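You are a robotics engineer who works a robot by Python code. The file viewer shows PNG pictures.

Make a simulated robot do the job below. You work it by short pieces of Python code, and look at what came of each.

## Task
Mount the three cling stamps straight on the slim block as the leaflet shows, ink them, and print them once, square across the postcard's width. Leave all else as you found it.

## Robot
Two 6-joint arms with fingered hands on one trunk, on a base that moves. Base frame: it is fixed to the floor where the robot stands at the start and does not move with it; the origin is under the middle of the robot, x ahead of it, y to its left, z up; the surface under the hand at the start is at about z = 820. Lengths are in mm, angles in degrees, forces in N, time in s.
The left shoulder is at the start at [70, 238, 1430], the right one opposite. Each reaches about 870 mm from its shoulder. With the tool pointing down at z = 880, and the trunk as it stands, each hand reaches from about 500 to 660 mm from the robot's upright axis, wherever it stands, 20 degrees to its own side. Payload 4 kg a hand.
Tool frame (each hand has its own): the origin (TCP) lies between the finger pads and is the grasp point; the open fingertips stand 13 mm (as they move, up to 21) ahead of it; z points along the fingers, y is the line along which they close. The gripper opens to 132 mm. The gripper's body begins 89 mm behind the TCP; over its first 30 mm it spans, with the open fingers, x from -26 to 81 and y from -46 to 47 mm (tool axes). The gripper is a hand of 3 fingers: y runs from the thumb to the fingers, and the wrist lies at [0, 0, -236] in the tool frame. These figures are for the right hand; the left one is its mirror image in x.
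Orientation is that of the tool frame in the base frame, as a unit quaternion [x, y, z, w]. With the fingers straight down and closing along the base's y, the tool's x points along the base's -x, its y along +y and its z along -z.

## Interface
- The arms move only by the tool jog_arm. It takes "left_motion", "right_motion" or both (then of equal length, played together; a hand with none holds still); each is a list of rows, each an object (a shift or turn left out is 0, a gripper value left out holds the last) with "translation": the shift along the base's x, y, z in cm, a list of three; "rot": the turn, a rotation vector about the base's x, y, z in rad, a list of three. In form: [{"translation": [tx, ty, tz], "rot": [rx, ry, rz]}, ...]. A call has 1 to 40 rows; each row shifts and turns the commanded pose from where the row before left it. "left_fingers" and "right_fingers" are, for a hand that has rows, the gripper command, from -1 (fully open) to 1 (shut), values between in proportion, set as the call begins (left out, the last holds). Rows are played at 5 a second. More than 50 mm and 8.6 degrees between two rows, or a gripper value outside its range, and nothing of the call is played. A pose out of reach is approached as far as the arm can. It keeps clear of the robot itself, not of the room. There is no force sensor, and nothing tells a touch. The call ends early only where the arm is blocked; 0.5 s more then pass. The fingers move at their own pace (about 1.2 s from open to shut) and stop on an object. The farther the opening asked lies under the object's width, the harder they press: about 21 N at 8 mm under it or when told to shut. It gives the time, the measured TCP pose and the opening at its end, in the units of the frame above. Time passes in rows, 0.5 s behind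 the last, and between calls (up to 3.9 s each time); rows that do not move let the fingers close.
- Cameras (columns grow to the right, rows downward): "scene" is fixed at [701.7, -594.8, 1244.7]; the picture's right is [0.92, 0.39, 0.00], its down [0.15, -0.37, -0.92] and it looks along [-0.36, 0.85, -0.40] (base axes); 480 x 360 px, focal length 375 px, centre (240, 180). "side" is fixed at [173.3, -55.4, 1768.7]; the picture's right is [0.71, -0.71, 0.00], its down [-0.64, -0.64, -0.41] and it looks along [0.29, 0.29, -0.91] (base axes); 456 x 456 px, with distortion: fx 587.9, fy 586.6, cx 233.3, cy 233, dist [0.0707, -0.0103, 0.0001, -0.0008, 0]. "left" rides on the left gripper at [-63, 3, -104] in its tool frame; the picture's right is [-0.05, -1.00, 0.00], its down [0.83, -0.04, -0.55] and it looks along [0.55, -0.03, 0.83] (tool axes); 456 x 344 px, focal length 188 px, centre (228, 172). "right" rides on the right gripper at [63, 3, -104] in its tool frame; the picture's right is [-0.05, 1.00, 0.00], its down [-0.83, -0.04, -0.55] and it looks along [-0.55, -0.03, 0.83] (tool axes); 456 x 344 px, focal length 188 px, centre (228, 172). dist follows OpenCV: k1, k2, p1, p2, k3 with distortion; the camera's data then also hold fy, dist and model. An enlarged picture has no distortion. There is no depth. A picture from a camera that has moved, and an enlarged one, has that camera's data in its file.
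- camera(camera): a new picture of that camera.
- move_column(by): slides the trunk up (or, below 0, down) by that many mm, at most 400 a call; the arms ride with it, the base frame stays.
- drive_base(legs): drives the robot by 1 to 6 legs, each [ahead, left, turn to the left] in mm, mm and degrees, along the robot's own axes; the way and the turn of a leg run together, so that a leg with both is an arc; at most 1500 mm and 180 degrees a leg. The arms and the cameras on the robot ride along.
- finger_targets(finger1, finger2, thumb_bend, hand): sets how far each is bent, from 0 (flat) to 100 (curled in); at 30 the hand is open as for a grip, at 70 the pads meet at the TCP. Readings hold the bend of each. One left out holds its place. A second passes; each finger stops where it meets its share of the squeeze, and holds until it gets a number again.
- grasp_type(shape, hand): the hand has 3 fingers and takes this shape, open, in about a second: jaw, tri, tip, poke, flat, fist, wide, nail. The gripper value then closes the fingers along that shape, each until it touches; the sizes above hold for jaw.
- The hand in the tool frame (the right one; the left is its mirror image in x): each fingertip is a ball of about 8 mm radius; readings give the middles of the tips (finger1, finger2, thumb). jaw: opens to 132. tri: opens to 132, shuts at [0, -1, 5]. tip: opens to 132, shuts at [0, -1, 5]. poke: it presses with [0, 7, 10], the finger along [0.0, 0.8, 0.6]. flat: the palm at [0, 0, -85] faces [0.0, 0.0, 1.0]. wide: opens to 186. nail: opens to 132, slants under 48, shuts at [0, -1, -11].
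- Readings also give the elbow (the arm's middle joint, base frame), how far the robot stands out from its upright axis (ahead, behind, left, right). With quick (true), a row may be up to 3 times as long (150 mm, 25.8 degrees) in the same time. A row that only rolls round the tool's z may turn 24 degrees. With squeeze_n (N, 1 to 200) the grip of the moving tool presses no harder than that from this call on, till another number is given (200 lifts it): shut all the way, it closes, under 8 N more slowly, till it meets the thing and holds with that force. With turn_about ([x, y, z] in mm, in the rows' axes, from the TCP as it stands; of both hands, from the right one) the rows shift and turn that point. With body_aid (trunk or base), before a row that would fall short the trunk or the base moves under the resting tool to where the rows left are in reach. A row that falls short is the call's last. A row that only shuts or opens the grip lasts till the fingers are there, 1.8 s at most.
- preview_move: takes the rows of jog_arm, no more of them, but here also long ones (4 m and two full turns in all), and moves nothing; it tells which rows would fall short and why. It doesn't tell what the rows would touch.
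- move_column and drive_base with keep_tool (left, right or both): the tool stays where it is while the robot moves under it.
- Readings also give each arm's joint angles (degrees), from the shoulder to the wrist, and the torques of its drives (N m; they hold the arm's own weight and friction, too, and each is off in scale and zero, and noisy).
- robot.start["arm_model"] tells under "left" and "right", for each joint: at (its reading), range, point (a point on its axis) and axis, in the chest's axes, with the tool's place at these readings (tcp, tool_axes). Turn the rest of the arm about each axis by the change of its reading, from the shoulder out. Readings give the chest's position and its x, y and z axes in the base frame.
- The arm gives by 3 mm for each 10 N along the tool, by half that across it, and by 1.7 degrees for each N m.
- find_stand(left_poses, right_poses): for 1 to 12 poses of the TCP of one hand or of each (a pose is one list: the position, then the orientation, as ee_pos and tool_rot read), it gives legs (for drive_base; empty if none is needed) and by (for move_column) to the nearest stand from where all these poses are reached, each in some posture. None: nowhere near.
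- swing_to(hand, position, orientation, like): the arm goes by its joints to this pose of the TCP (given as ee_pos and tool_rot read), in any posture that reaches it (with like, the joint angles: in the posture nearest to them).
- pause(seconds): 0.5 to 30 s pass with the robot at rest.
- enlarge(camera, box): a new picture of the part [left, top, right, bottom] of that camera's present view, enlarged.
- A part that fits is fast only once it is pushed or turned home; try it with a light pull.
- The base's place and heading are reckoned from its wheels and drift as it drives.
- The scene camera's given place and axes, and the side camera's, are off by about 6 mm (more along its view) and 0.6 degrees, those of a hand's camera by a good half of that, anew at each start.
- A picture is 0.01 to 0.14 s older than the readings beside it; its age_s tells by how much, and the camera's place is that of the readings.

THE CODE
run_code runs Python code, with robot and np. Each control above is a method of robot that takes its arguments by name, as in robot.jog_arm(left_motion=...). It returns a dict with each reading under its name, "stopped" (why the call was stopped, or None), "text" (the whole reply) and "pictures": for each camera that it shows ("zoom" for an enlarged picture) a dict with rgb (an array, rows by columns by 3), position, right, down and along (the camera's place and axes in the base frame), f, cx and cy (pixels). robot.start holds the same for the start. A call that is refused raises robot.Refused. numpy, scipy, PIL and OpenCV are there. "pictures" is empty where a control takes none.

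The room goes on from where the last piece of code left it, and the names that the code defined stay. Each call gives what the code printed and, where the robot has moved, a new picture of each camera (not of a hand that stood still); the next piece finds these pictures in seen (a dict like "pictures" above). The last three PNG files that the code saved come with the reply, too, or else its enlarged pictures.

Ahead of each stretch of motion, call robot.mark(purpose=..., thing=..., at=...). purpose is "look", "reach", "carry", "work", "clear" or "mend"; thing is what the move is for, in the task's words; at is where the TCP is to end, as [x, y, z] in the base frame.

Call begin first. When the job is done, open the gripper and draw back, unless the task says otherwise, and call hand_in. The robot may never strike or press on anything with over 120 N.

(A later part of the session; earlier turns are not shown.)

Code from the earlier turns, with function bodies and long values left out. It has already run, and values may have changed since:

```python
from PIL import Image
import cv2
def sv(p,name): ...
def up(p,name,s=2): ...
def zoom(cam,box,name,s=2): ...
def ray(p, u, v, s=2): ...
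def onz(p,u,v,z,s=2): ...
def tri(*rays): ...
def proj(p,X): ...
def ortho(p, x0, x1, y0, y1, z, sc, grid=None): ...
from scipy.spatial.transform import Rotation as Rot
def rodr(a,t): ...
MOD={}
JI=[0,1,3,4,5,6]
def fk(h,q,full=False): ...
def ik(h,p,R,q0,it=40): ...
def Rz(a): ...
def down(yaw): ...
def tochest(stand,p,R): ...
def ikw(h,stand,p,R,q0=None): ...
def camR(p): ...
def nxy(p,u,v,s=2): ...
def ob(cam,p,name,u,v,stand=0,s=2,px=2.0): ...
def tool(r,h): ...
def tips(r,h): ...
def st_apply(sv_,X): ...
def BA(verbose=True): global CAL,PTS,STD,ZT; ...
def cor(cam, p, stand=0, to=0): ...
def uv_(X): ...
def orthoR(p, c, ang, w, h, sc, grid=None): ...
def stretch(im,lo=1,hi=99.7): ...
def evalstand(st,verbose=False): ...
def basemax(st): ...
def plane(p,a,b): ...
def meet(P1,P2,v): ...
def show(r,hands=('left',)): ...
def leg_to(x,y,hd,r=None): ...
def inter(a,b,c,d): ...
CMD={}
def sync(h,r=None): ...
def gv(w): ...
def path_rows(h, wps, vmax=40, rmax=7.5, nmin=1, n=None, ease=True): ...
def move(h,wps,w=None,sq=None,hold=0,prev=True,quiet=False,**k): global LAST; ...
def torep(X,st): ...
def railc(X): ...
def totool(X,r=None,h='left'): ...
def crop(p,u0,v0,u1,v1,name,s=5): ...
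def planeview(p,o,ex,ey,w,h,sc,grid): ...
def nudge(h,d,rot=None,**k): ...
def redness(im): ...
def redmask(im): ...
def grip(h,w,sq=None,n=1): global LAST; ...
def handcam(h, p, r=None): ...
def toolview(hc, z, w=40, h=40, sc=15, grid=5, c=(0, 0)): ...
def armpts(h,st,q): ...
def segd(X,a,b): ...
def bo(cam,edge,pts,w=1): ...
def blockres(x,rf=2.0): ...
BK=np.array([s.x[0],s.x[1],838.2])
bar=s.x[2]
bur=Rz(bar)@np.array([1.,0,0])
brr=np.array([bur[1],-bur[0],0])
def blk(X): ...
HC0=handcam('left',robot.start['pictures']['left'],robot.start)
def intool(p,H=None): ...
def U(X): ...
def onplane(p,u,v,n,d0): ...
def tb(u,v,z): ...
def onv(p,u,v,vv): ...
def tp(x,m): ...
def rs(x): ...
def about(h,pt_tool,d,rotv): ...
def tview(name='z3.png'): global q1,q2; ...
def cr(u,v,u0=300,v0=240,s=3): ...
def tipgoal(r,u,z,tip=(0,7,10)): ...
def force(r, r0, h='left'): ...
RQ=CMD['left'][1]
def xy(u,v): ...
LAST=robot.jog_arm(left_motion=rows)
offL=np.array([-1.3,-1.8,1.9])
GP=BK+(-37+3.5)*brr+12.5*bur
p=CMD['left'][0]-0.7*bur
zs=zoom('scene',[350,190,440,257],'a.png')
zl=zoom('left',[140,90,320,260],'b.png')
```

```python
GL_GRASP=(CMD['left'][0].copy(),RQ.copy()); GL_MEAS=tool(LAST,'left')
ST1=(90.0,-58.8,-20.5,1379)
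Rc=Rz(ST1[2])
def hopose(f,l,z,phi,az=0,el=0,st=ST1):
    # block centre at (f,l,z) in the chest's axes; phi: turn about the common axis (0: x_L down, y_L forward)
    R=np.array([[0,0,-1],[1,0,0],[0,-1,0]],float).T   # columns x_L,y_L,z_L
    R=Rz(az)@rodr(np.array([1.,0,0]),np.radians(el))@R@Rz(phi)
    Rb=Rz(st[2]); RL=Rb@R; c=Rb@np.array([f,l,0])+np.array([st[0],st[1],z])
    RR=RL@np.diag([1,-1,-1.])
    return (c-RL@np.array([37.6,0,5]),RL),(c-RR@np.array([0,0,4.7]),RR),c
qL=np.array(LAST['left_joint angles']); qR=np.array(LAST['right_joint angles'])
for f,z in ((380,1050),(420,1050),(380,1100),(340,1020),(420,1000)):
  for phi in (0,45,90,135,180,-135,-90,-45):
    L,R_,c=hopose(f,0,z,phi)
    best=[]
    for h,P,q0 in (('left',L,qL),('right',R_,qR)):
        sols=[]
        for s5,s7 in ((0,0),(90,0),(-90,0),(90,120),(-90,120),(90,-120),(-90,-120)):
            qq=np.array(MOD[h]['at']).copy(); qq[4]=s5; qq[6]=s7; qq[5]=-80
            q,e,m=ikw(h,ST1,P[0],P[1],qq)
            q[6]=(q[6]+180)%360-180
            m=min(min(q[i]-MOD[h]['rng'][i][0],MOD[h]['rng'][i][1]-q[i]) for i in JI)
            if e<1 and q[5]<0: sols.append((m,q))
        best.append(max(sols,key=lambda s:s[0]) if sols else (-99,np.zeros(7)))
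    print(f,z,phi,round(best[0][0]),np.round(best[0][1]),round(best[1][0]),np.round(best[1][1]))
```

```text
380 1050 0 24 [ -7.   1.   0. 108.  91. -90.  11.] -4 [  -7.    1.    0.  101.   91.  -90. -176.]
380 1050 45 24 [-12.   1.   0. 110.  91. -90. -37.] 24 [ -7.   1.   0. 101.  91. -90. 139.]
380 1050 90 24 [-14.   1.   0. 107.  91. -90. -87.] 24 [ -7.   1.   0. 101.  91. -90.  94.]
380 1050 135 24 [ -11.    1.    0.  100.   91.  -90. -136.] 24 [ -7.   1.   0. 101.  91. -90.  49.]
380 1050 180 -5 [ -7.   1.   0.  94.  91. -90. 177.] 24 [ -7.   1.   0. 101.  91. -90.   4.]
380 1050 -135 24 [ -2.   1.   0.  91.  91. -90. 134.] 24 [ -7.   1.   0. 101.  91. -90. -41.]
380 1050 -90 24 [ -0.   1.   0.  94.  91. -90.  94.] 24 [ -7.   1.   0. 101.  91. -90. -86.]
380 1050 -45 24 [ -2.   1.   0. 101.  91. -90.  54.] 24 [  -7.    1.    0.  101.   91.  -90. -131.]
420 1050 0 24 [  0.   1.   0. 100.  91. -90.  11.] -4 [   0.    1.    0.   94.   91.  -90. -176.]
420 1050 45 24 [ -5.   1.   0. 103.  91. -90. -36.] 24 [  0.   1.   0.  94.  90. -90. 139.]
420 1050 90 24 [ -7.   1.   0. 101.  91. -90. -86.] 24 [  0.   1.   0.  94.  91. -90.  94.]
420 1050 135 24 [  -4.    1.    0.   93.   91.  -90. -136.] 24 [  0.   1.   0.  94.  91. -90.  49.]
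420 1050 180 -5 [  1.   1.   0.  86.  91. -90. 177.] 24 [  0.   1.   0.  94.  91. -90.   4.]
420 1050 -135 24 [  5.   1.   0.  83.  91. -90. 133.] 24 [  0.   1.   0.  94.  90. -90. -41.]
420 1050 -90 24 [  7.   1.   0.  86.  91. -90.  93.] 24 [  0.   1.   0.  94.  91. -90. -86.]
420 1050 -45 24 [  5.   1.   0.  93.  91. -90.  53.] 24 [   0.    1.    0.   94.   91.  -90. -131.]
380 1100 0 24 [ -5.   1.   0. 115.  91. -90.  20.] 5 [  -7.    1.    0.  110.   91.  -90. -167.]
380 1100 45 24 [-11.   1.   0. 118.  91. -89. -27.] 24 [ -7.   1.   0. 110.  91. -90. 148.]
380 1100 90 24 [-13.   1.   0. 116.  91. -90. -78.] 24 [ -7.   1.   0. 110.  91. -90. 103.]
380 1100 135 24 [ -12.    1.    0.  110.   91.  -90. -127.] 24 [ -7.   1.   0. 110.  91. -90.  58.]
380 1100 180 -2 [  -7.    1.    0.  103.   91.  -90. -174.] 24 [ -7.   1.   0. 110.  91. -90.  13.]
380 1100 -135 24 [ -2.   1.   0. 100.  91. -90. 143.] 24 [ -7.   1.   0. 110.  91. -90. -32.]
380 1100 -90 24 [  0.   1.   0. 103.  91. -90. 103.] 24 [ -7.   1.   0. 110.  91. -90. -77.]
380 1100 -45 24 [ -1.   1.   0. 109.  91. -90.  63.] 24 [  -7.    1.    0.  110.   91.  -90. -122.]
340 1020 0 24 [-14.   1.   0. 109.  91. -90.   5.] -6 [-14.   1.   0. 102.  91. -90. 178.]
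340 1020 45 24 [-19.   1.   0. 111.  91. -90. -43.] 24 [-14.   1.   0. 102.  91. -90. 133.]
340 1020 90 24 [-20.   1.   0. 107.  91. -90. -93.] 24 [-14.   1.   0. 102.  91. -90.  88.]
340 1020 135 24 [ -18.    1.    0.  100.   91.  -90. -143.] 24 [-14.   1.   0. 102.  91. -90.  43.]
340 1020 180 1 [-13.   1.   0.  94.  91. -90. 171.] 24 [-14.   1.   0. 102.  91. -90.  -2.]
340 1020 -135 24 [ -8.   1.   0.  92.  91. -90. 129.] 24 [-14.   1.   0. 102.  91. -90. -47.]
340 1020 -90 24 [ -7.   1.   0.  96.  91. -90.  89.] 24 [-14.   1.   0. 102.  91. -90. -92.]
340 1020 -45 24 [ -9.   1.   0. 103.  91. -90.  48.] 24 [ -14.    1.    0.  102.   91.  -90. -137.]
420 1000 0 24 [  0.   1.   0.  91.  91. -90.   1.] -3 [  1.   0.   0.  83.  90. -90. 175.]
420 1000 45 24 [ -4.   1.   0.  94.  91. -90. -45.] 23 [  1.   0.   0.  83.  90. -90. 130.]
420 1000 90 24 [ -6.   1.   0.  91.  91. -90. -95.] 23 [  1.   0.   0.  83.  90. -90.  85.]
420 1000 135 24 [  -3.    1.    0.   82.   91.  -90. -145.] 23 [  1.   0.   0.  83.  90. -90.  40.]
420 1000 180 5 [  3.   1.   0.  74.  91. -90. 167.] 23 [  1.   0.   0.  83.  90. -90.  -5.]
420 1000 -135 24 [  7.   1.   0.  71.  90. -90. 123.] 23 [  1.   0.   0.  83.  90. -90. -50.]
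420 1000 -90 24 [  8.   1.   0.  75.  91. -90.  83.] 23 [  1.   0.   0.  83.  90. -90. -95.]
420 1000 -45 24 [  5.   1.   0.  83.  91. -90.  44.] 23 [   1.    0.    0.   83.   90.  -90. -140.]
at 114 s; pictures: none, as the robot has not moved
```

```python
from scipy.interpolate import PchipInterpolator
from scipy.spatial.transform import Slerp
def T(u,v,z): return np.array([*xy(u,v),z])
def fkw(h,st,q):
    p,R=fk(h,np.array(q,float)); Rb=Rz(st[2]); return Rb@(p+np.array([5.3,0,0]))+np.array([st[0],st[1],st[3]]),Rb@R
def slerp(A,B,f): return Rot.from_rotvec(Rot.from_matrix(B@A.T).as_rotvec()*f).as_matrix()@A
def jpath(h,st,P0,P1,q0,q1,n=8):
    # waypoints along a joint-space line from pose P0 to pose P1
    a=fkw(h,st,q0); b=fkw(h,st,q1); out=[]
    for f in np.linspace(0,1,n+1)[1:]:
        p,R=fkw(h,st,q0+(q1-q0)*f)
        e0=Rot.from_matrix(P0[1]@a[1].T).as_rotvec(); e1=Rot.from_matrix(P1[1]@b[1].T).as_rotvec()
        out.append((p+(1-f)*(P0[0]-a[0])+f*(P1[0]-b[0]),Rot.from_rotvec((1-f)*e0+f*e1).as_matrix()@R))
    return out
def trace(h,st,out,q0,step=2):
    q=np.array(q0,float); mm=99
    for i,(p,R) in enumerate(out):
        q,e,m=ikw(h,st,p,R,q); mm=min(mm,m)
        if i%step==0 or i==len(out)-1:
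            P,A=armpts(h,st,q); cam=p+R@np.array([-63 if h=='left' else 63,3,-104])
            print(i,'tcp',np.round(uv_(p)),'wr',np.round(uv_(p-236*R[:,2])),'cam',np.round(uv_(cam)),'el',np.round(uv_(P[2])),'tilt',round(np.degrees(np.arccos(-R[2,2]))),np.round(q),round(e,1),round(m))
    print('min margin',mm); return q
def both(wl,wr,fl=None,fr=None,n=None,sq=None,hold=0,kl={},kr={},dry=False):
    global LAST
    if n is None: n=max(len(path_rows('left',wl,**kl)[0]),len(path_rows('right',wr,**kr)[0]))
    rl,ol=path_rows('left',wl,n=n,**kl); rr,orr=path_rows('right',wr,n=n,**kr)
    z=[{'translation':[0,0,0]}]*hold
    a=dict(left_motion=rl+z,right_motion=rr+z)
    if dry: print(robot.preview_move(**a)['text']); return ol,orr
    if fl is not None: a['left_fingers']=gv(fl)
    if fr is not None: a['right_fingers']=gv(fr)
    if sq is not None: a['squeeze_n']=sq
    LAST=robot.jog_arm(**a); CMD['left']=ol[-1]; CMD['right']=orr[-1]; show(LAST,('left','right'))
    for h in('left','right'): print('   meas-cmd',h,tool(LAST,h)[0]-CMD[h][0],np.degrees(Rot.from_matrix(tool(LAST,h)[1]@CMD[h][1].T).as_rotvec()))
    return LAST
HL,HR,HC=hopose(420,0,1040,135)
print(uv_(CMD['left'][0]),HL[0],HR[0],HC)
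u0,v0,z0=uv_(CMD['left'][0])
WL1=[(T(u0,v0-2,z0+14),RQ),(T(u0-10,v0-48,z0+45),RQ),(T(650,-195,925),slerp(RQ,HL[1],0.17)),(T(505,-275,955),slerp(RQ,HL[1],0.6))]
HRpre=(HR[0]-55*HR[1][:,2],HR[1])
qRh,e,m=ikw('right',ST1,*HRpre,np.array([0,1,0,94,90,-90,49.])); print(qRh,e,m)
WR=jpath('right',ST1,CMD['right'],HRpre,qR,qRh,10)
ol,orr=both(WL1,WR[:7],kl=dict(vmax=28,rmax=5),dry=True)
print(len(ol)); qL4=trace('left',ST1,ol,qL); trace('right',ST1,orr,qR,3)
```

```text
[768.21 -83.6  836.2 ] [ 460.25 -191.89 1013.41] [ 481.76 -210.29 1040.  ] [ 483.4  -205.89 1040.  ]
[  0.21   9.64   0.    90.75  99.62 -89.88  46.07] 4.089098874094912e-05 25.11873319016871
every row is in reach
left fingertips at the last pose, as now bent (base frame): [[541.0, -61.0, 964.0], [556.0, -75.0, 977.0], [592.0, -55.0, 938.0]]
right fingertips at the last pose, as now bent (base frame): [[552.0, -272.0, 962.0], [548.0, -283.0, 941.0], [408.0, -232.0, 955.0]]
19
0 tcp [768. -84. 836.] wr [ 768.  -84. 1072.] cam [750. -23. 940.] el [ 486.   46. 1137.] tilt 0 [  25.   29.    0.   55.   26.  -83. -139.] 0.0 32
2 tcp [767. -93. 860.] wr [ 767.  -93. 1096.] cam [749. -32. 964.] el [ 487.   49. 1137.] tilt 0 [  24.   29.    0.   60.   26.  -87. -137.] 0.0 28
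4 tcp [ 754. -139.  885.] wr [ 757. -135. 1121.] cam [737. -77. 989.] el [ 484.   25. 1134.] tilt 1 [  27.   25.    0.   64.   24.  -93. -133.] 0.0 22
6 tcp [ 715. -167.  905.] wr [ 733. -143. 1140.] cam [ 705.  -96. 1004.] el [ 472.   35. 1124.] tilt 7 [  23.   25.    0.   73.   30.  -98. -129.] 0.0 17
8 tcp [ 665. -188.  921.] wr [ 698. -145. 1151.] cam [ 662. -109. 1014.] el [ 453.   51. 1111.] tilt 13 [  17.   25.    0.   84.   38. -101. -124.] 0.0 14
10 tcp [ 626. -209.  932.] wr [ 679. -142. 1152.] cam [ 632. -120. 1015.] el [ 441.   63. 1105.] tilt 21 [  14.   25.    0.   89.   46. -101. -121.] 0.0 14
12 tcp [ 589. -229.  941.] wr [ 664. -136. 1145.] cam [ 604. -131. 1011.] el [ 431.   74. 1101.] tilt 31 [  11.   25.    0.   92.   56.  -98. -119.] 0.0 17
14 tcp [ 554. -249.  949.] wr [ 650. -132. 1130.] cam [ 577. -143. 1004.] el [ 418.   81. 1095.] tilt 40 [   8.   24.    0.   94.   64.  -95. -120.] 0.0 20
16 tcp [ 522. -266.  954.] wr [ 636. -130. 1109.] cam [ 551. -155.  992.] el [ 404.   85. 1089.] tilt 49 [   5.   23.    0.   93.   72.  -92. -122.] 0.0 23
18 tcp [ 505. -275.  955.] wr [ 629. -129. 1094.] cam [ 537. -161.  984.] el [ 395.   84. 1085.] tilt 54 [   4.   22.    0.   93.   76.  -91. -124.] 0.0 24
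min margin 13.550445094093632
0 tcp [ 292. -558.  905.] wr [ 293. -558. 1141.] cam [ 249. -512. 1010.] el [  65. -346. 1081.] tilt 0 [  14.  -10.    0.   92.  -10. -107.  -91.] 0.0 8
3 tcp [ 305. -536.  896.] wr [ 281. -562. 1129.] cam [ 260. -495. 1001.] el [  52. -349. 1077.] tilt 9 [  13.   -8.    0.   92.    1. -105.  -77.] 0.0 10
6 tcp [ 320. -506.  892.] wr [ 265. -568. 1113.] cam [ 276. -474. 1001.] el [  36. -354. 1072.] tilt 21 [  11.   -5.    0.   92.   16. -103.  -58.] 0.0 12
9 tcp [ 331. -477.  899.] wr [ 249. -573. 1098.] cam [ 290. -462. 1012.] el [  19. -357. 1069.] tilt 32 [   9.   -3.    0.   91.   30. -101.  -40.] 0.0 14
12 tcp [ 338. -453.  914.] wr [ 232. -577. 1085.] cam [ 298. -459. 1029.] el [   2. -360. 1066.] tilt 44 [  7.  -0.   0.  91.  44. -98. -23.] 0.0 17
15 tcp [ 341. -434.  937.] wr [ 216. -581. 1072.] cam [ 303. -466. 1048.] el [ -14. -364. 1064.] tilt 55 [  6.   2.   0.  91.  58. -96.  -6.] 0.0 19
18 tcp [ 341. -425.  956.] wr [ 204. -584. 1065.] cam [ 303. -476. 1060.] el [ -25. -365. 1063.] tilt 63 [  4.   4.   0.  91.  67. -95.   5.] 0.0 20
min margin 8.486112927368367
at 114 s; pictures: scene, side
```

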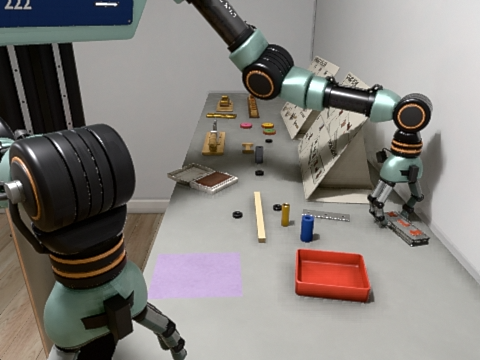

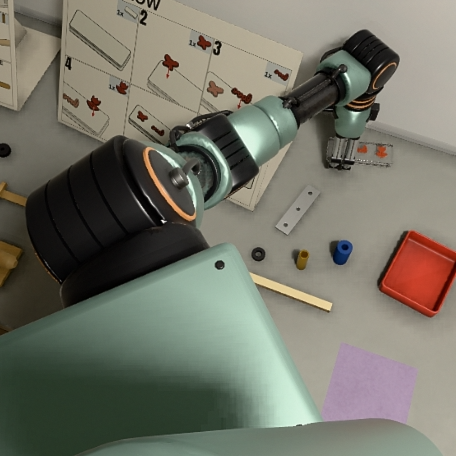

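```python
robot.mark(purpose='carry',thing='slim block (to the right hand, to turn it over)',at=HL[0].tolist())
both(WL1,WR[:7],fr=68,kl=dict(vmax=28,rmax=5))
zl=zoom('left',[140,90,320,260],'b.png')
c=tool(LAST,'left'); cc=c[0]+c[1]@np.array([37.6,0,5]); ps=LAST['pictures']['scene'] if 'scene' in LAST['pictures'] else None
uvp=proj(cor('scene',seen['scene'],0,1),cc); print(uvp)
zs=zoom('scene',[int(uvp[0]-70),int(uvp[1]-55),int(uvp[0]+70),int(uvp[1]+50)],'a.png')
```

```text
t 118.9 stopped None base [90.0, -58.8, -20.5] chest [96.8, -62.6, 1378.2]
left [571.9 -58.7 956.6] z-axis [-0.2395, -0.7754, -0.5843] yaw 105.59 w 39.6 jaw [58.0, 58.0, 58.0] tips [[-11.7, 26.6, 5.2], [12.1, 27.6, 5.0], [-0.1, -28.1, 4.0]]
   q [3.8, 21.7, 0.0, 93.7, 75.7, -90.6, -123.9] tq [11.37, 4.34, -0.34, 8.27, 0.85, 0.22, -0.05]
right [ 478.6 -258.1  955.3] z-axis [0.2715, 0.8454, -0.46] yaw -108.29 w 67.8 jaw [50.0, 50.0, 50.0] tips [[11.9, 41.7, 4.6], [-12.2, 42.1, 4.5], [-0.7, -43.4, 4.0]]
   q [3.7, 4.0, 0.0, 92.4, 66.9, -94.8, 5.3] tq [7.46, 0.75, -0.66, 5.91, 0.75, -0.12, -0.02]
   meas-cmd left [-0.31 -1.88  1.6 ] [-0.25 -0.19  0.08]
   meas-cmd right [-0.57  0.65 -0.9 ] [-0.06 -0.07  0.04]
[300.13 210.96]
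at 119 s; pictures: scene, right, left, side, b.png, a.png
```

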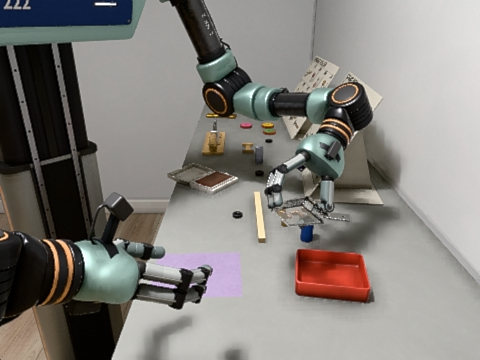

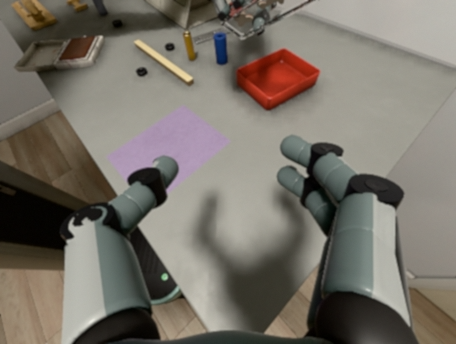

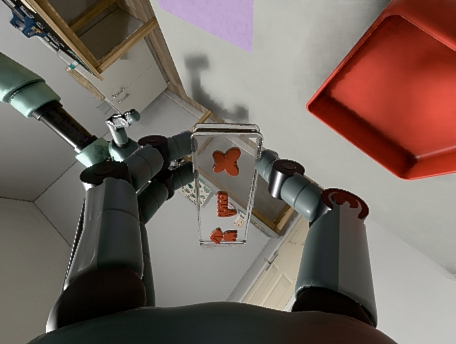

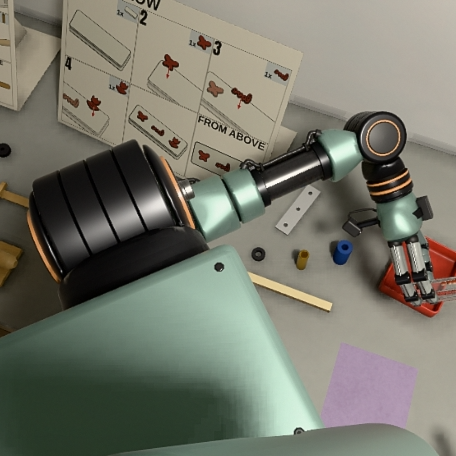

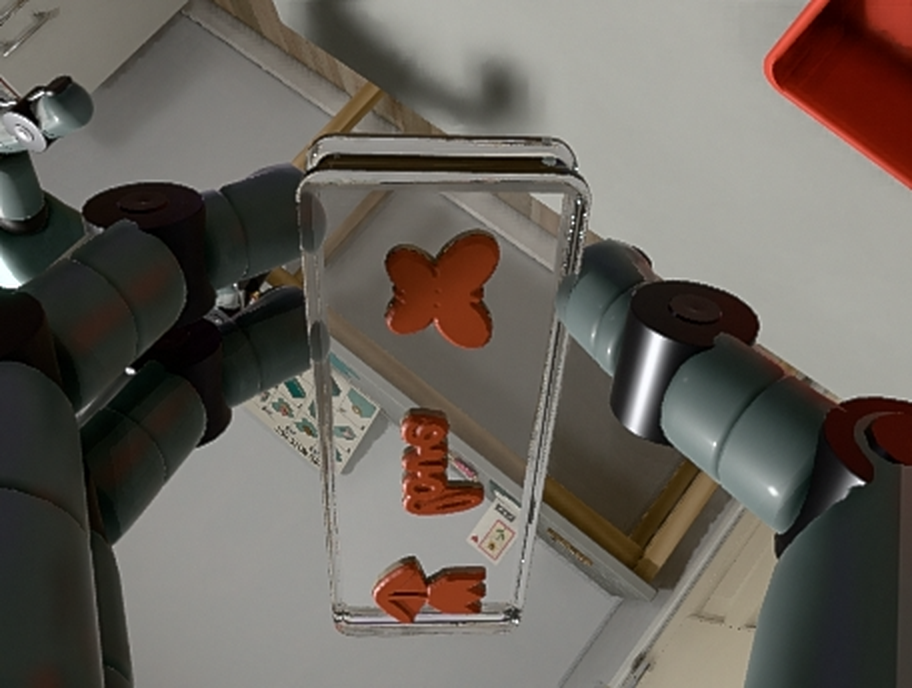

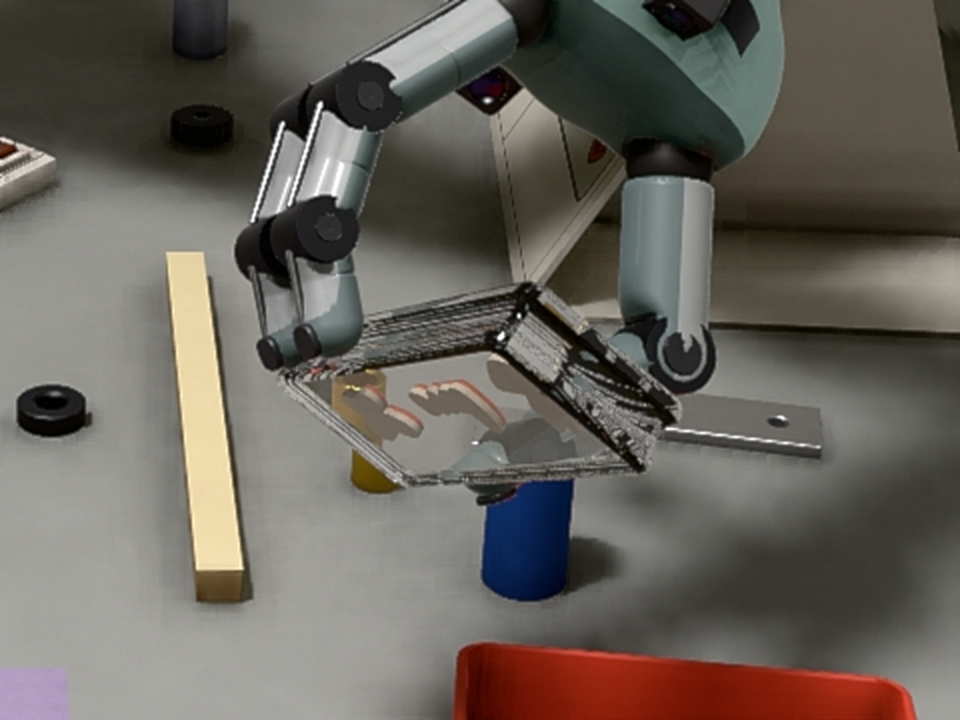

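```python
ol,orr=both([HL],WR[7:],kl=dict(vmax=22,rmax=5),kr=dict(vmax=22,rmax=6),dry=True)
print([round(np.linalg.norm(a[0]+a[1]@np.array([37.6,0,5])-b[0])) for a,b in zip(ol,orr)])
both([HL],WR[7:],kl=dict(vmax=22,rmax=5),kr=dict(vmax=22,rmax=6))
zl=zoom('left',[140,90,320,260],'b.png'); zr=zoom('right',[130,40,330,240],'c.png')
uvp=proj(cor('scene',seen['scene'],0,1),HC); print(uvp)
zs=zoom('scene',[int(uvp[0]-90),int(uvp[1]-70),int(uvp[0]+90),int(uvp[1]+65)],'a.png')
```

```text
every row is in reach
left fingertips at the last pose, as now bent (base frame): [[431.0, -188.0, 1025.0], [447.0, -194.0, 1043.0], [476.0, -204.0, 995.0]]
right fingertips at the last pose, as now bent (base frame): [[499.0, -270.0, 1018.0], [483.0, -264.0, 1001.0], [434.0, -247.0, 1069.0]]
[210, 203, 189, 171, 153, 136, 120, 104, 88, 74, 64, 60]
t 121.9 stopped None base [90.0, -58.8, -20.5] chest [95.4, -61.8, 1378.0]
left [ 460.  -193.1 1015.4] z-axis [-0.3519, -0.936, -0.0022] yaw 69.52 w 39.6 jaw [58.0, 58.0, 58.0] tips [[-11.7, 26.6, 5.2], [12.3, 27.2, 4.6], [-0.1, -28.1, 4.0]]
   q [-4.2, 0.3, 0.0, 92.1, 90.2, -90.4, -137.5] tq [8.98, -0.34, -0.37, 8.94, 1.05, -0.04, -0.05]
right [ 462.6 -262.5 1037.8] z-axis [0.3497, 0.9368, 0.0028] yaw -110.31 w 67.8 jaw [50.0, 50.0, 50.0] tips [[11.9, 41.7, 4.6], [-12.2, 42.1, 4.5], [-0.7, -43.4, 4.0]]
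   q [-0.5, 9.9, 0.0, 91.5, 100.0, -89.5, 45.9] tq [6.99, 1.49, -0.72, 5.56, 0.83, -0.15, -0.08]
   meas-cmd left [-0.25 -1.21  1.99] [ 0.01 -0.32 -0.11]
   meas-cmd right [ 0.11 -0.69 -2.2 ] [0.21 0.09 0.03]
[197.65 191.7 ]
at 122 s; pictures: scene, right, left, side, b.png, c.png, a.png
```

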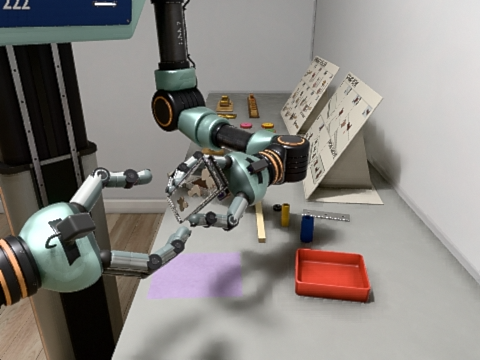

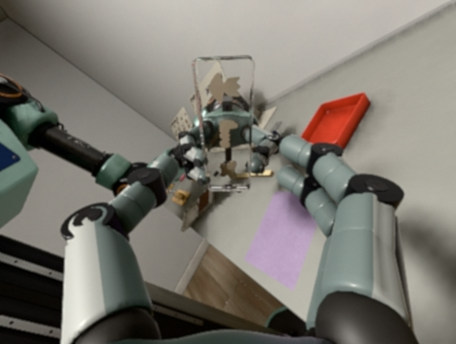

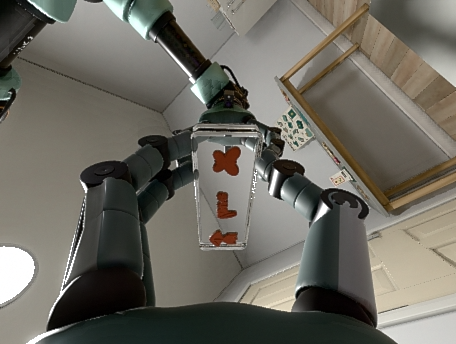

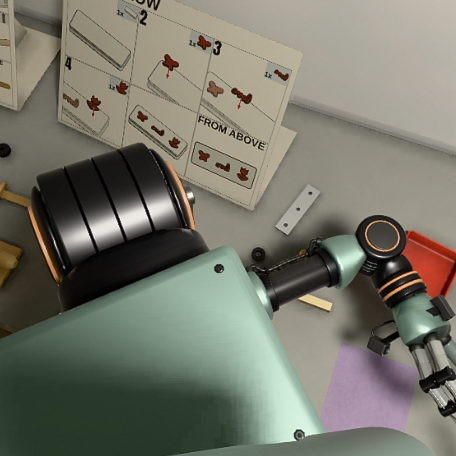

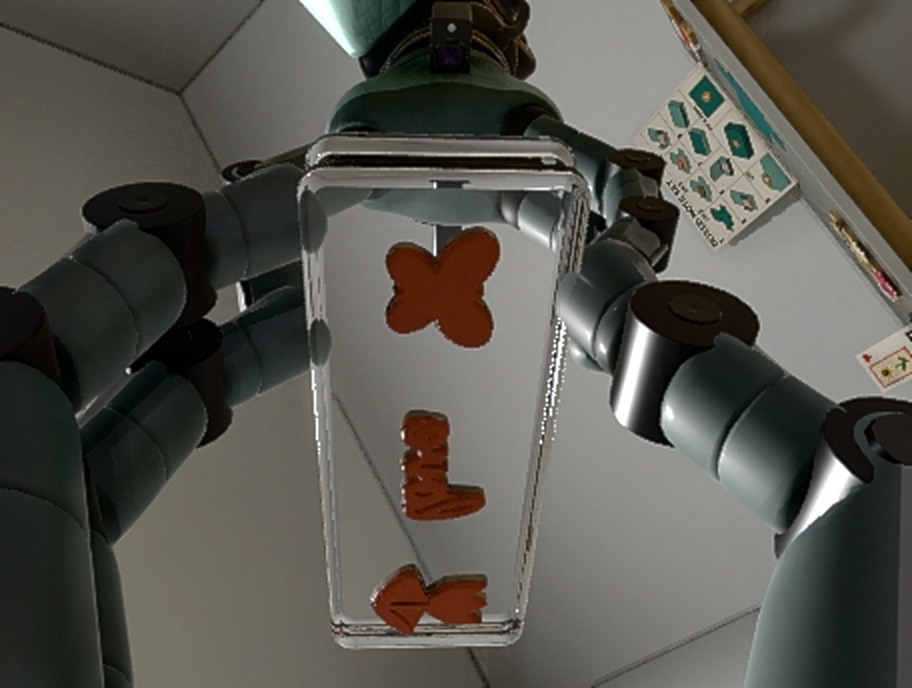

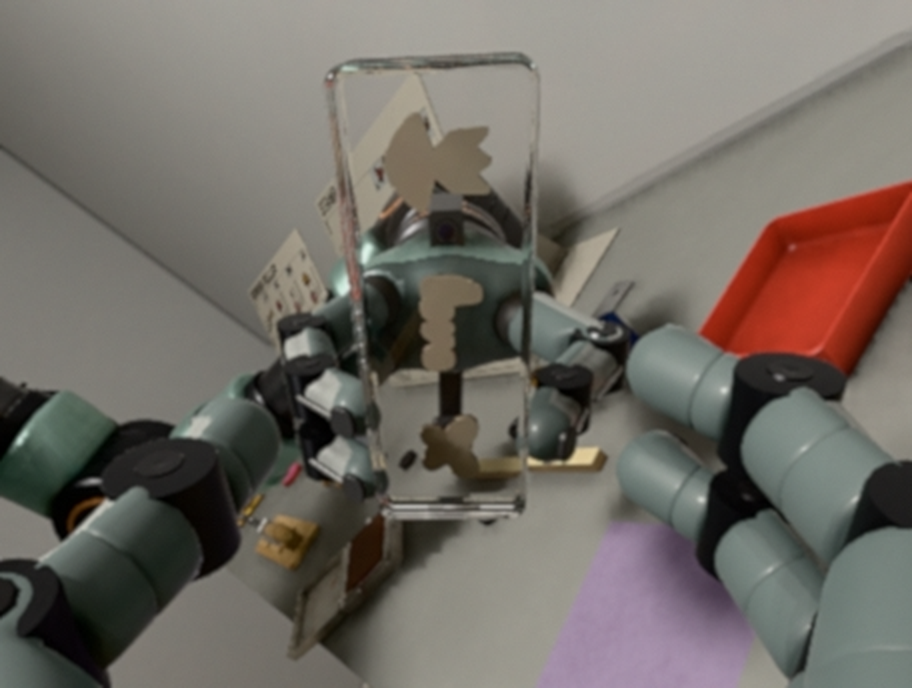

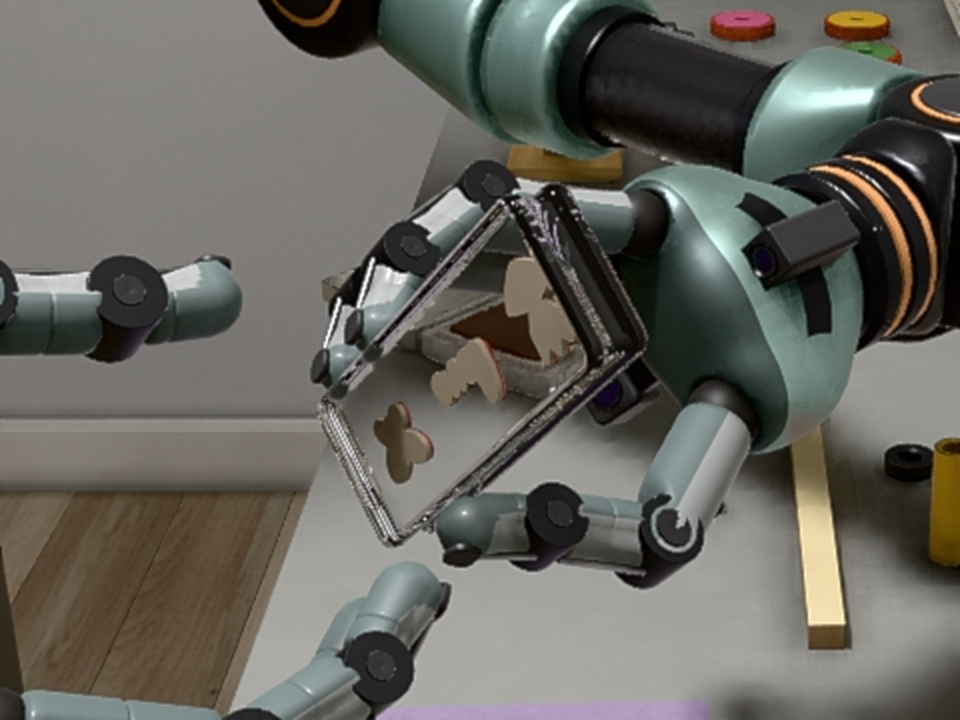

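```python
print(CAL); print({k:np.round(v,3) for k,v in HC0.items() if k in('position','right','down','along')})
def rrect(a=60,b=22.3,r=5.5,n=5):
    pts=[]
    for sx,sy,a0 in((1,1,0),(-1,1,90),(-1,-1,180),(1,-1,270)):
        for t in np.radians(a0+np.linspace(0,90,n)): pts.append([sx*(a-r)+r*np.cos(t),sy*(b-r)+r*np.sin(t)])
    return np.array(pts)
def overlay(p,pc,polys=(),balls=(),s=2,name=None):
    im=np.array(Image.fromarray(p['rgb']).resize((p['rgb'].shape[1]*s,p['rgb'].shape[0]*s),Image.LANCZOS))
    for P,col in polys:
        uv=(proj(pc,P)+0.5)*s-0.5; cv2.polylines(im,[np.round(uv*16).astype(np.int32)],True,col,1,cv2.LINE_AA,4)
    for X in balls:
        d=X-pc['position']; d/=np.linalg.norm(d); e1=np.cross(d,[0.3,0.5,0.8]); e1/=np.linalg.norm(e1); e2=np.cross(d,e1)
        P=np.array([X+8*(np.cos(t)*e1+np.sin(t)*e2) for t in np.linspace(0,6.283,40)])
        uv=(proj(pc,P)+0.5)*s-0.5; cv2.polylines(im,[np.round(uv*16).astype(np.int32)],True,(255,255,0),1,cv2.LINE_AA,4)
    if name: Image.fromarray(im).save(name)
    return im
def bfaces(c,R):
    # c centre, R columns r,u,n
    rr=rrect(); return [(c+np.c_[rr,np.full(len(rr),8)]@R.T,(255,0,255)),(c+np.c_[rr,np.full(len(rr),-8)]@R.T,(0,255,0))]
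pL,RL=tool(LAST,'left'); pR,RR=tool(LAST,'right')
cB=pL+RL@np.array([37.6,0,5.]); RB=RL@np.diag([1,-1,-1.])
bl=list(tips(LAST,'left'))+list(tips(LAST,'right'))
overlay(zl,cor('left',zl,1,1),bfaces(cB,RB),bl[:3],name='a.png'); overlay(zr,cor('right',zr,1,1),bfaces(cB,RB),bl,name='b.png'); overlay(zs,cor('scene',zs,0,1),bfaces(cB,RB),bl,name='c.png')
print('block in right tool',RR.T@(cB-pR),np.degrees(Rot.from_matrix(RR.T@RB).as_rotvec()))
```

```text
{'scene': array([ 5.15, -6.5 ,  1.82, -0.35,  0.05, -0.04]), 'side': array([ 1.05, -0.67, -7.18, -0.2 ,  0.07,  0.  ]), 'left': array([ 1.57,  1.41, -5.55, -0.32, -0.12, -0.07]), 'right': array([ 0.84, -3.25, -4.76,  0.21,  0.18, -0.03])}
{'position': array([ -65.27,    1.01, -108.83]), 'right': array([-0.05, -1.  ,  0.01]), 'down': array([ 0.83, -0.05, -0.56]), 'along': array([ 0.56, -0.03,  0.83])}
block in right tool [ 2.73 -3.13 59.  ] [-0.12  0.07 -0.45]
at 122 s; pictures: a.png, b.png, c.png
```

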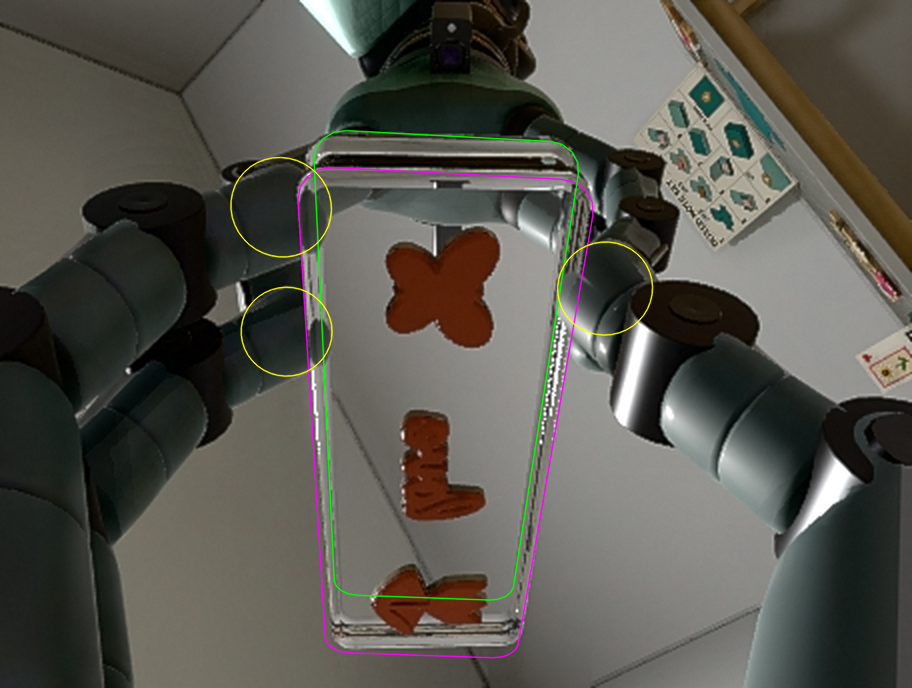

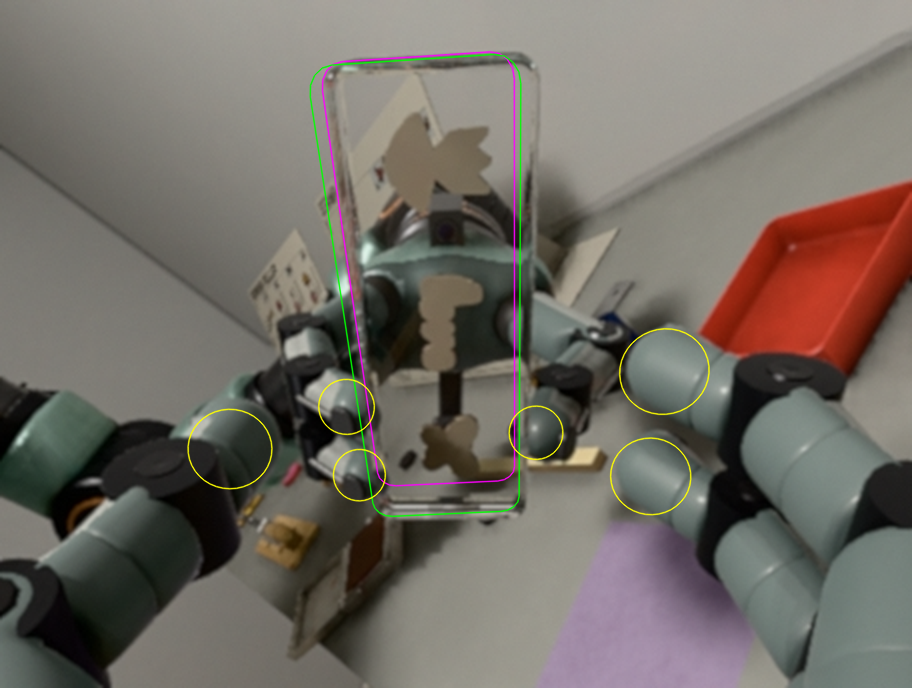

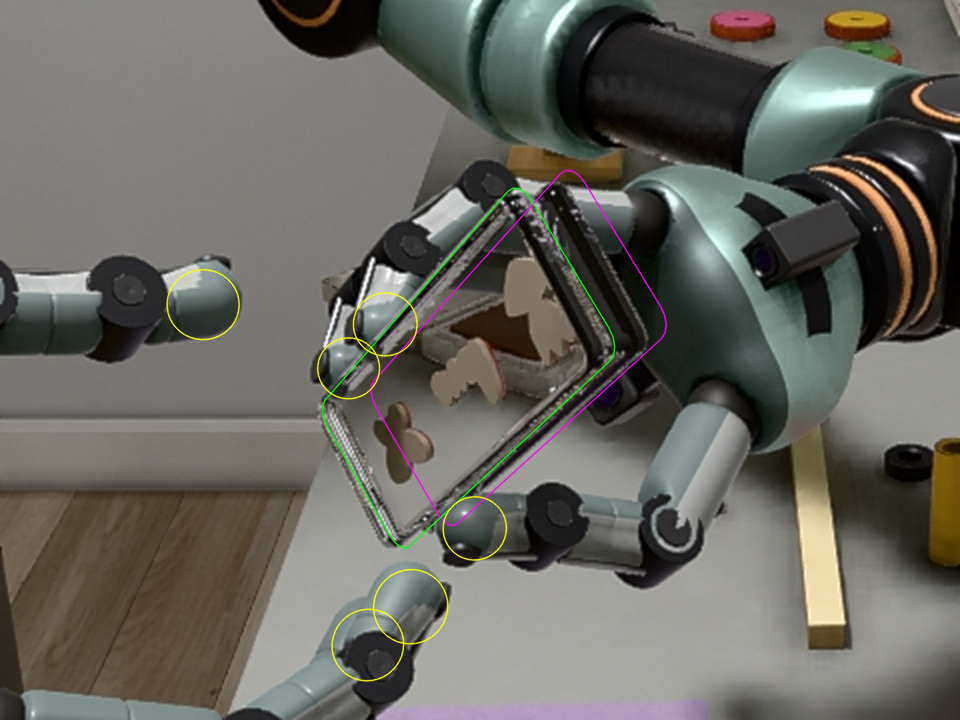

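```python
pc,Rcm=CMD['right']
tgt=(pc+RR@np.array([2.0,-1.0,52.0]),Rcm@rodr(np.array([0,1.,0]),np.radians(1.5)))
robot.mark(purpose='reach',thing='slim block',at=tgt[0].tolist())
move('right',[tgt],vmax=10)
def views():
    global zl,zr,zs
    zl=robot.enlarge(camera='left',box=[140,90,320,260])['pictures']['zoom']; zr=robot.enlarge(camera='right',box=[118,20,338,250])['pictures']['zoom']
    zs=robot.enlarge(camera='scene',box=[137,146,257,236])['pictures']['zoom']
views()
pL,RL=tool(LAST,'left'); pR,RR=tool(LAST,'right')
cB=pR+RR@np.array([0,0,4.7]); RB=RR
bl=list(tips(LAST,'left'))+list(tips(LAST,'right'))
overlay(zl,cor('left',zl,1,1),[],bl,name='a.png'); overlay(zr,cor('right',zr,1,1),bfaces(cB,RB),bl,name='b.png'); overlay(zs,cor('scene',zs,0,1),bfaces(cB,RB),bl,name='c.png')
print('left tips in right tool',(tips(LAST,'left')-pR)@RR)
```

```text
t 124.0 stopped None base [90.0, -58.8, -20.5] chest [95.6, -61.7, 1378.0]
right [ 480.4 -213.7 1040.6] z-axis [0.367, 0.9301, 0.0116] yaw -110.87 w 67.8 jaw [50.0, 50.0, 50.0] tips [[11.9, 41.7, 4.6], [-12.2, 42.1, 4.5], [-0.7, -43.4, 4.0]]
   q [-1.1, 1.2, 0.0, 93.1, 91.8, -88.7, 46.8] tq [6.2, -0.21, -0.66, 5.94, 0.9, -0.12, 0.0]
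   meas-cmd [-0.95 -0.35 -1.67] [-0.43 -0.03  0.02] rows 8
left tips in right tool [[-50.26 -24.42   5.91]
 [-26.27 -25.02   6.9 ]
 [-38.69  30.28   7.6 ]]
at 124 s; pictures: scene, right, side, a.png, b.png, c.png
```

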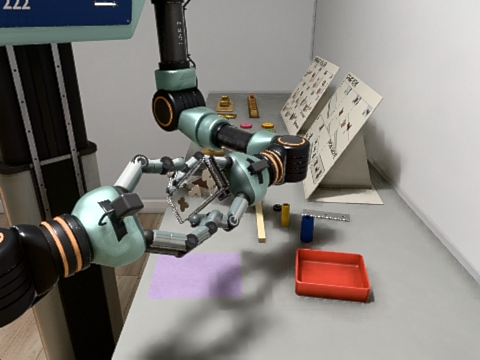

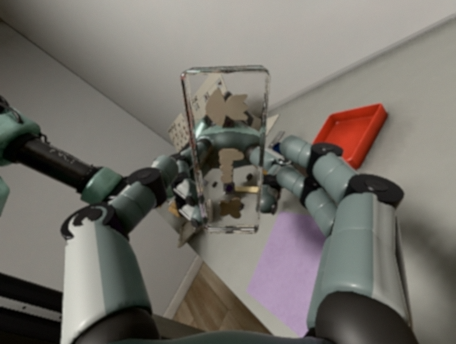

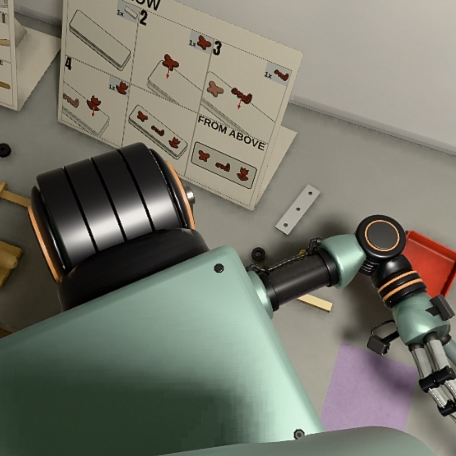

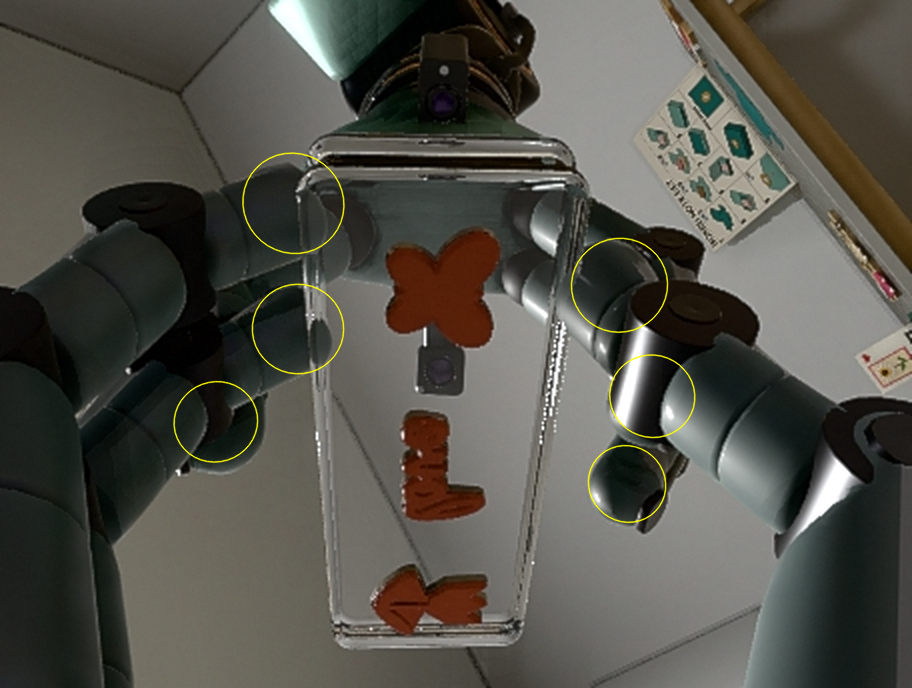

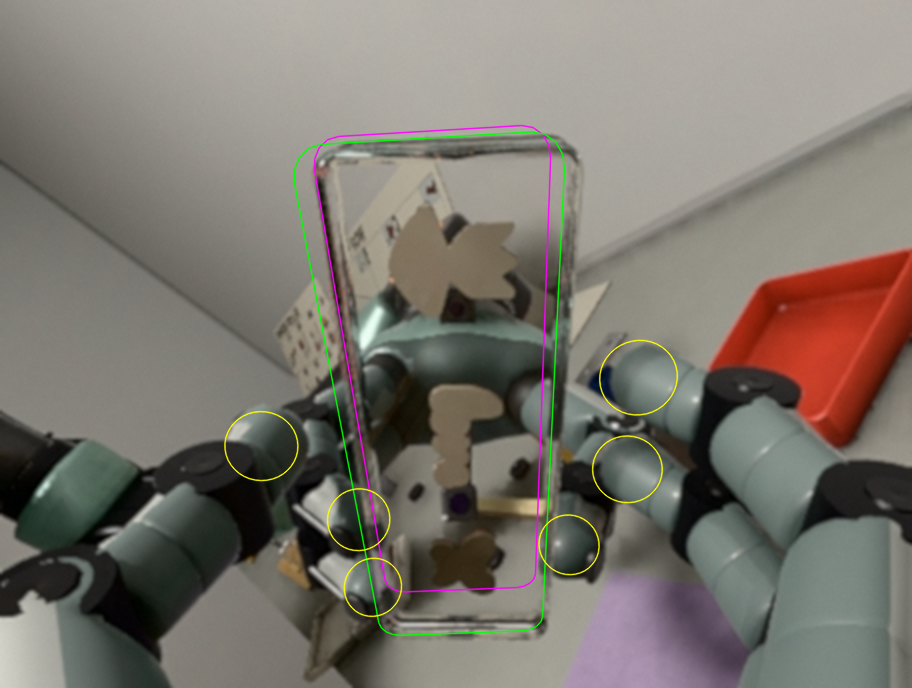

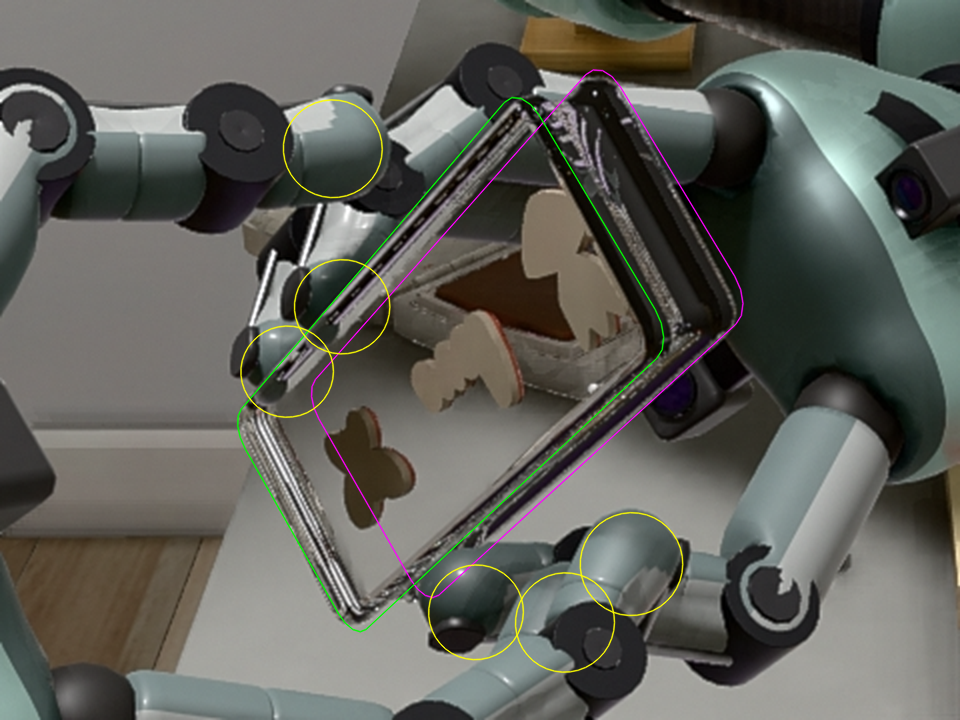

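```python
grip('right',0,sq=25,n=1)
show(LAST,('left',))
views()
pL,RL=tool(LAST,'left'); pR,RR=tool(LAST,'right')
cB=pR+RR@np.array([0,0,4.7]); RB=RR
bl=list(tips(LAST,'left'))+list(tips(LAST,'right'))
overlay(zl,cor('left',zl,1,1),[],[],name='a.png'); overlay(zr,cor('right',zr,1,1),[],bl[3:],name='b.png'); overlay(zs,cor('scene',zs,0,1),[],[],name='c.png')
print('left tips in right tool',(tips(LAST,'left')-pR)@RR)
```

```text
t 125.7 stopped None base [90.0, -58.8, -20.5] chest [95.5, -61.6, 1378.0]
right [ 480.2 -213.2 1040.7] z-axis [0.3683, 0.9296, 0.0119] yaw -110.93 w 38.9 jaw [58.0, 58.0, 58.0] tips [[12.0, 27.8, 5.6], [-11.8, 27.0, 5.3], [-0.8, -27.1, 3.3]]
   q [-1.2, 1.2, 0.0, 93.3, 91.7, -88.6, 46.8] tq [6.65, -0.12, -0.69, 5.57, 0.96, -0.27, -0.11]
   meas-cmd [-1.15  0.15 -1.57]
t 125.7 stopped None base [90.0, -58.8, -20.5] chest [95.5, -61.6, 1378.0]
left [ 459.4 -193.9 1014.6] z-axis [-0.3509, -0.9364, -0.0047] yaw 69.72 w 39.3 jaw [59.0, 59.0, 58.0] tips [[-11.7, 26.6, 5.2], [12.3, 27.2, 4.6], [0.0, -27.4, 3.8]]
   q [-4.3, 0.3, 0.0, 92.1, 90.1, -90.3, -137.6] tq [8.51, -0.45, -0.26, 8.42, 0.93, -0.13, -0.01]
left tips in right tool [[-48.92 -26.75   4.34]
 [-24.93 -27.42   5.37]
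 [-37.1   27.21   6.39]]
at 126 s; pictures: scene, right, side, a.png, b.png, c.png
```

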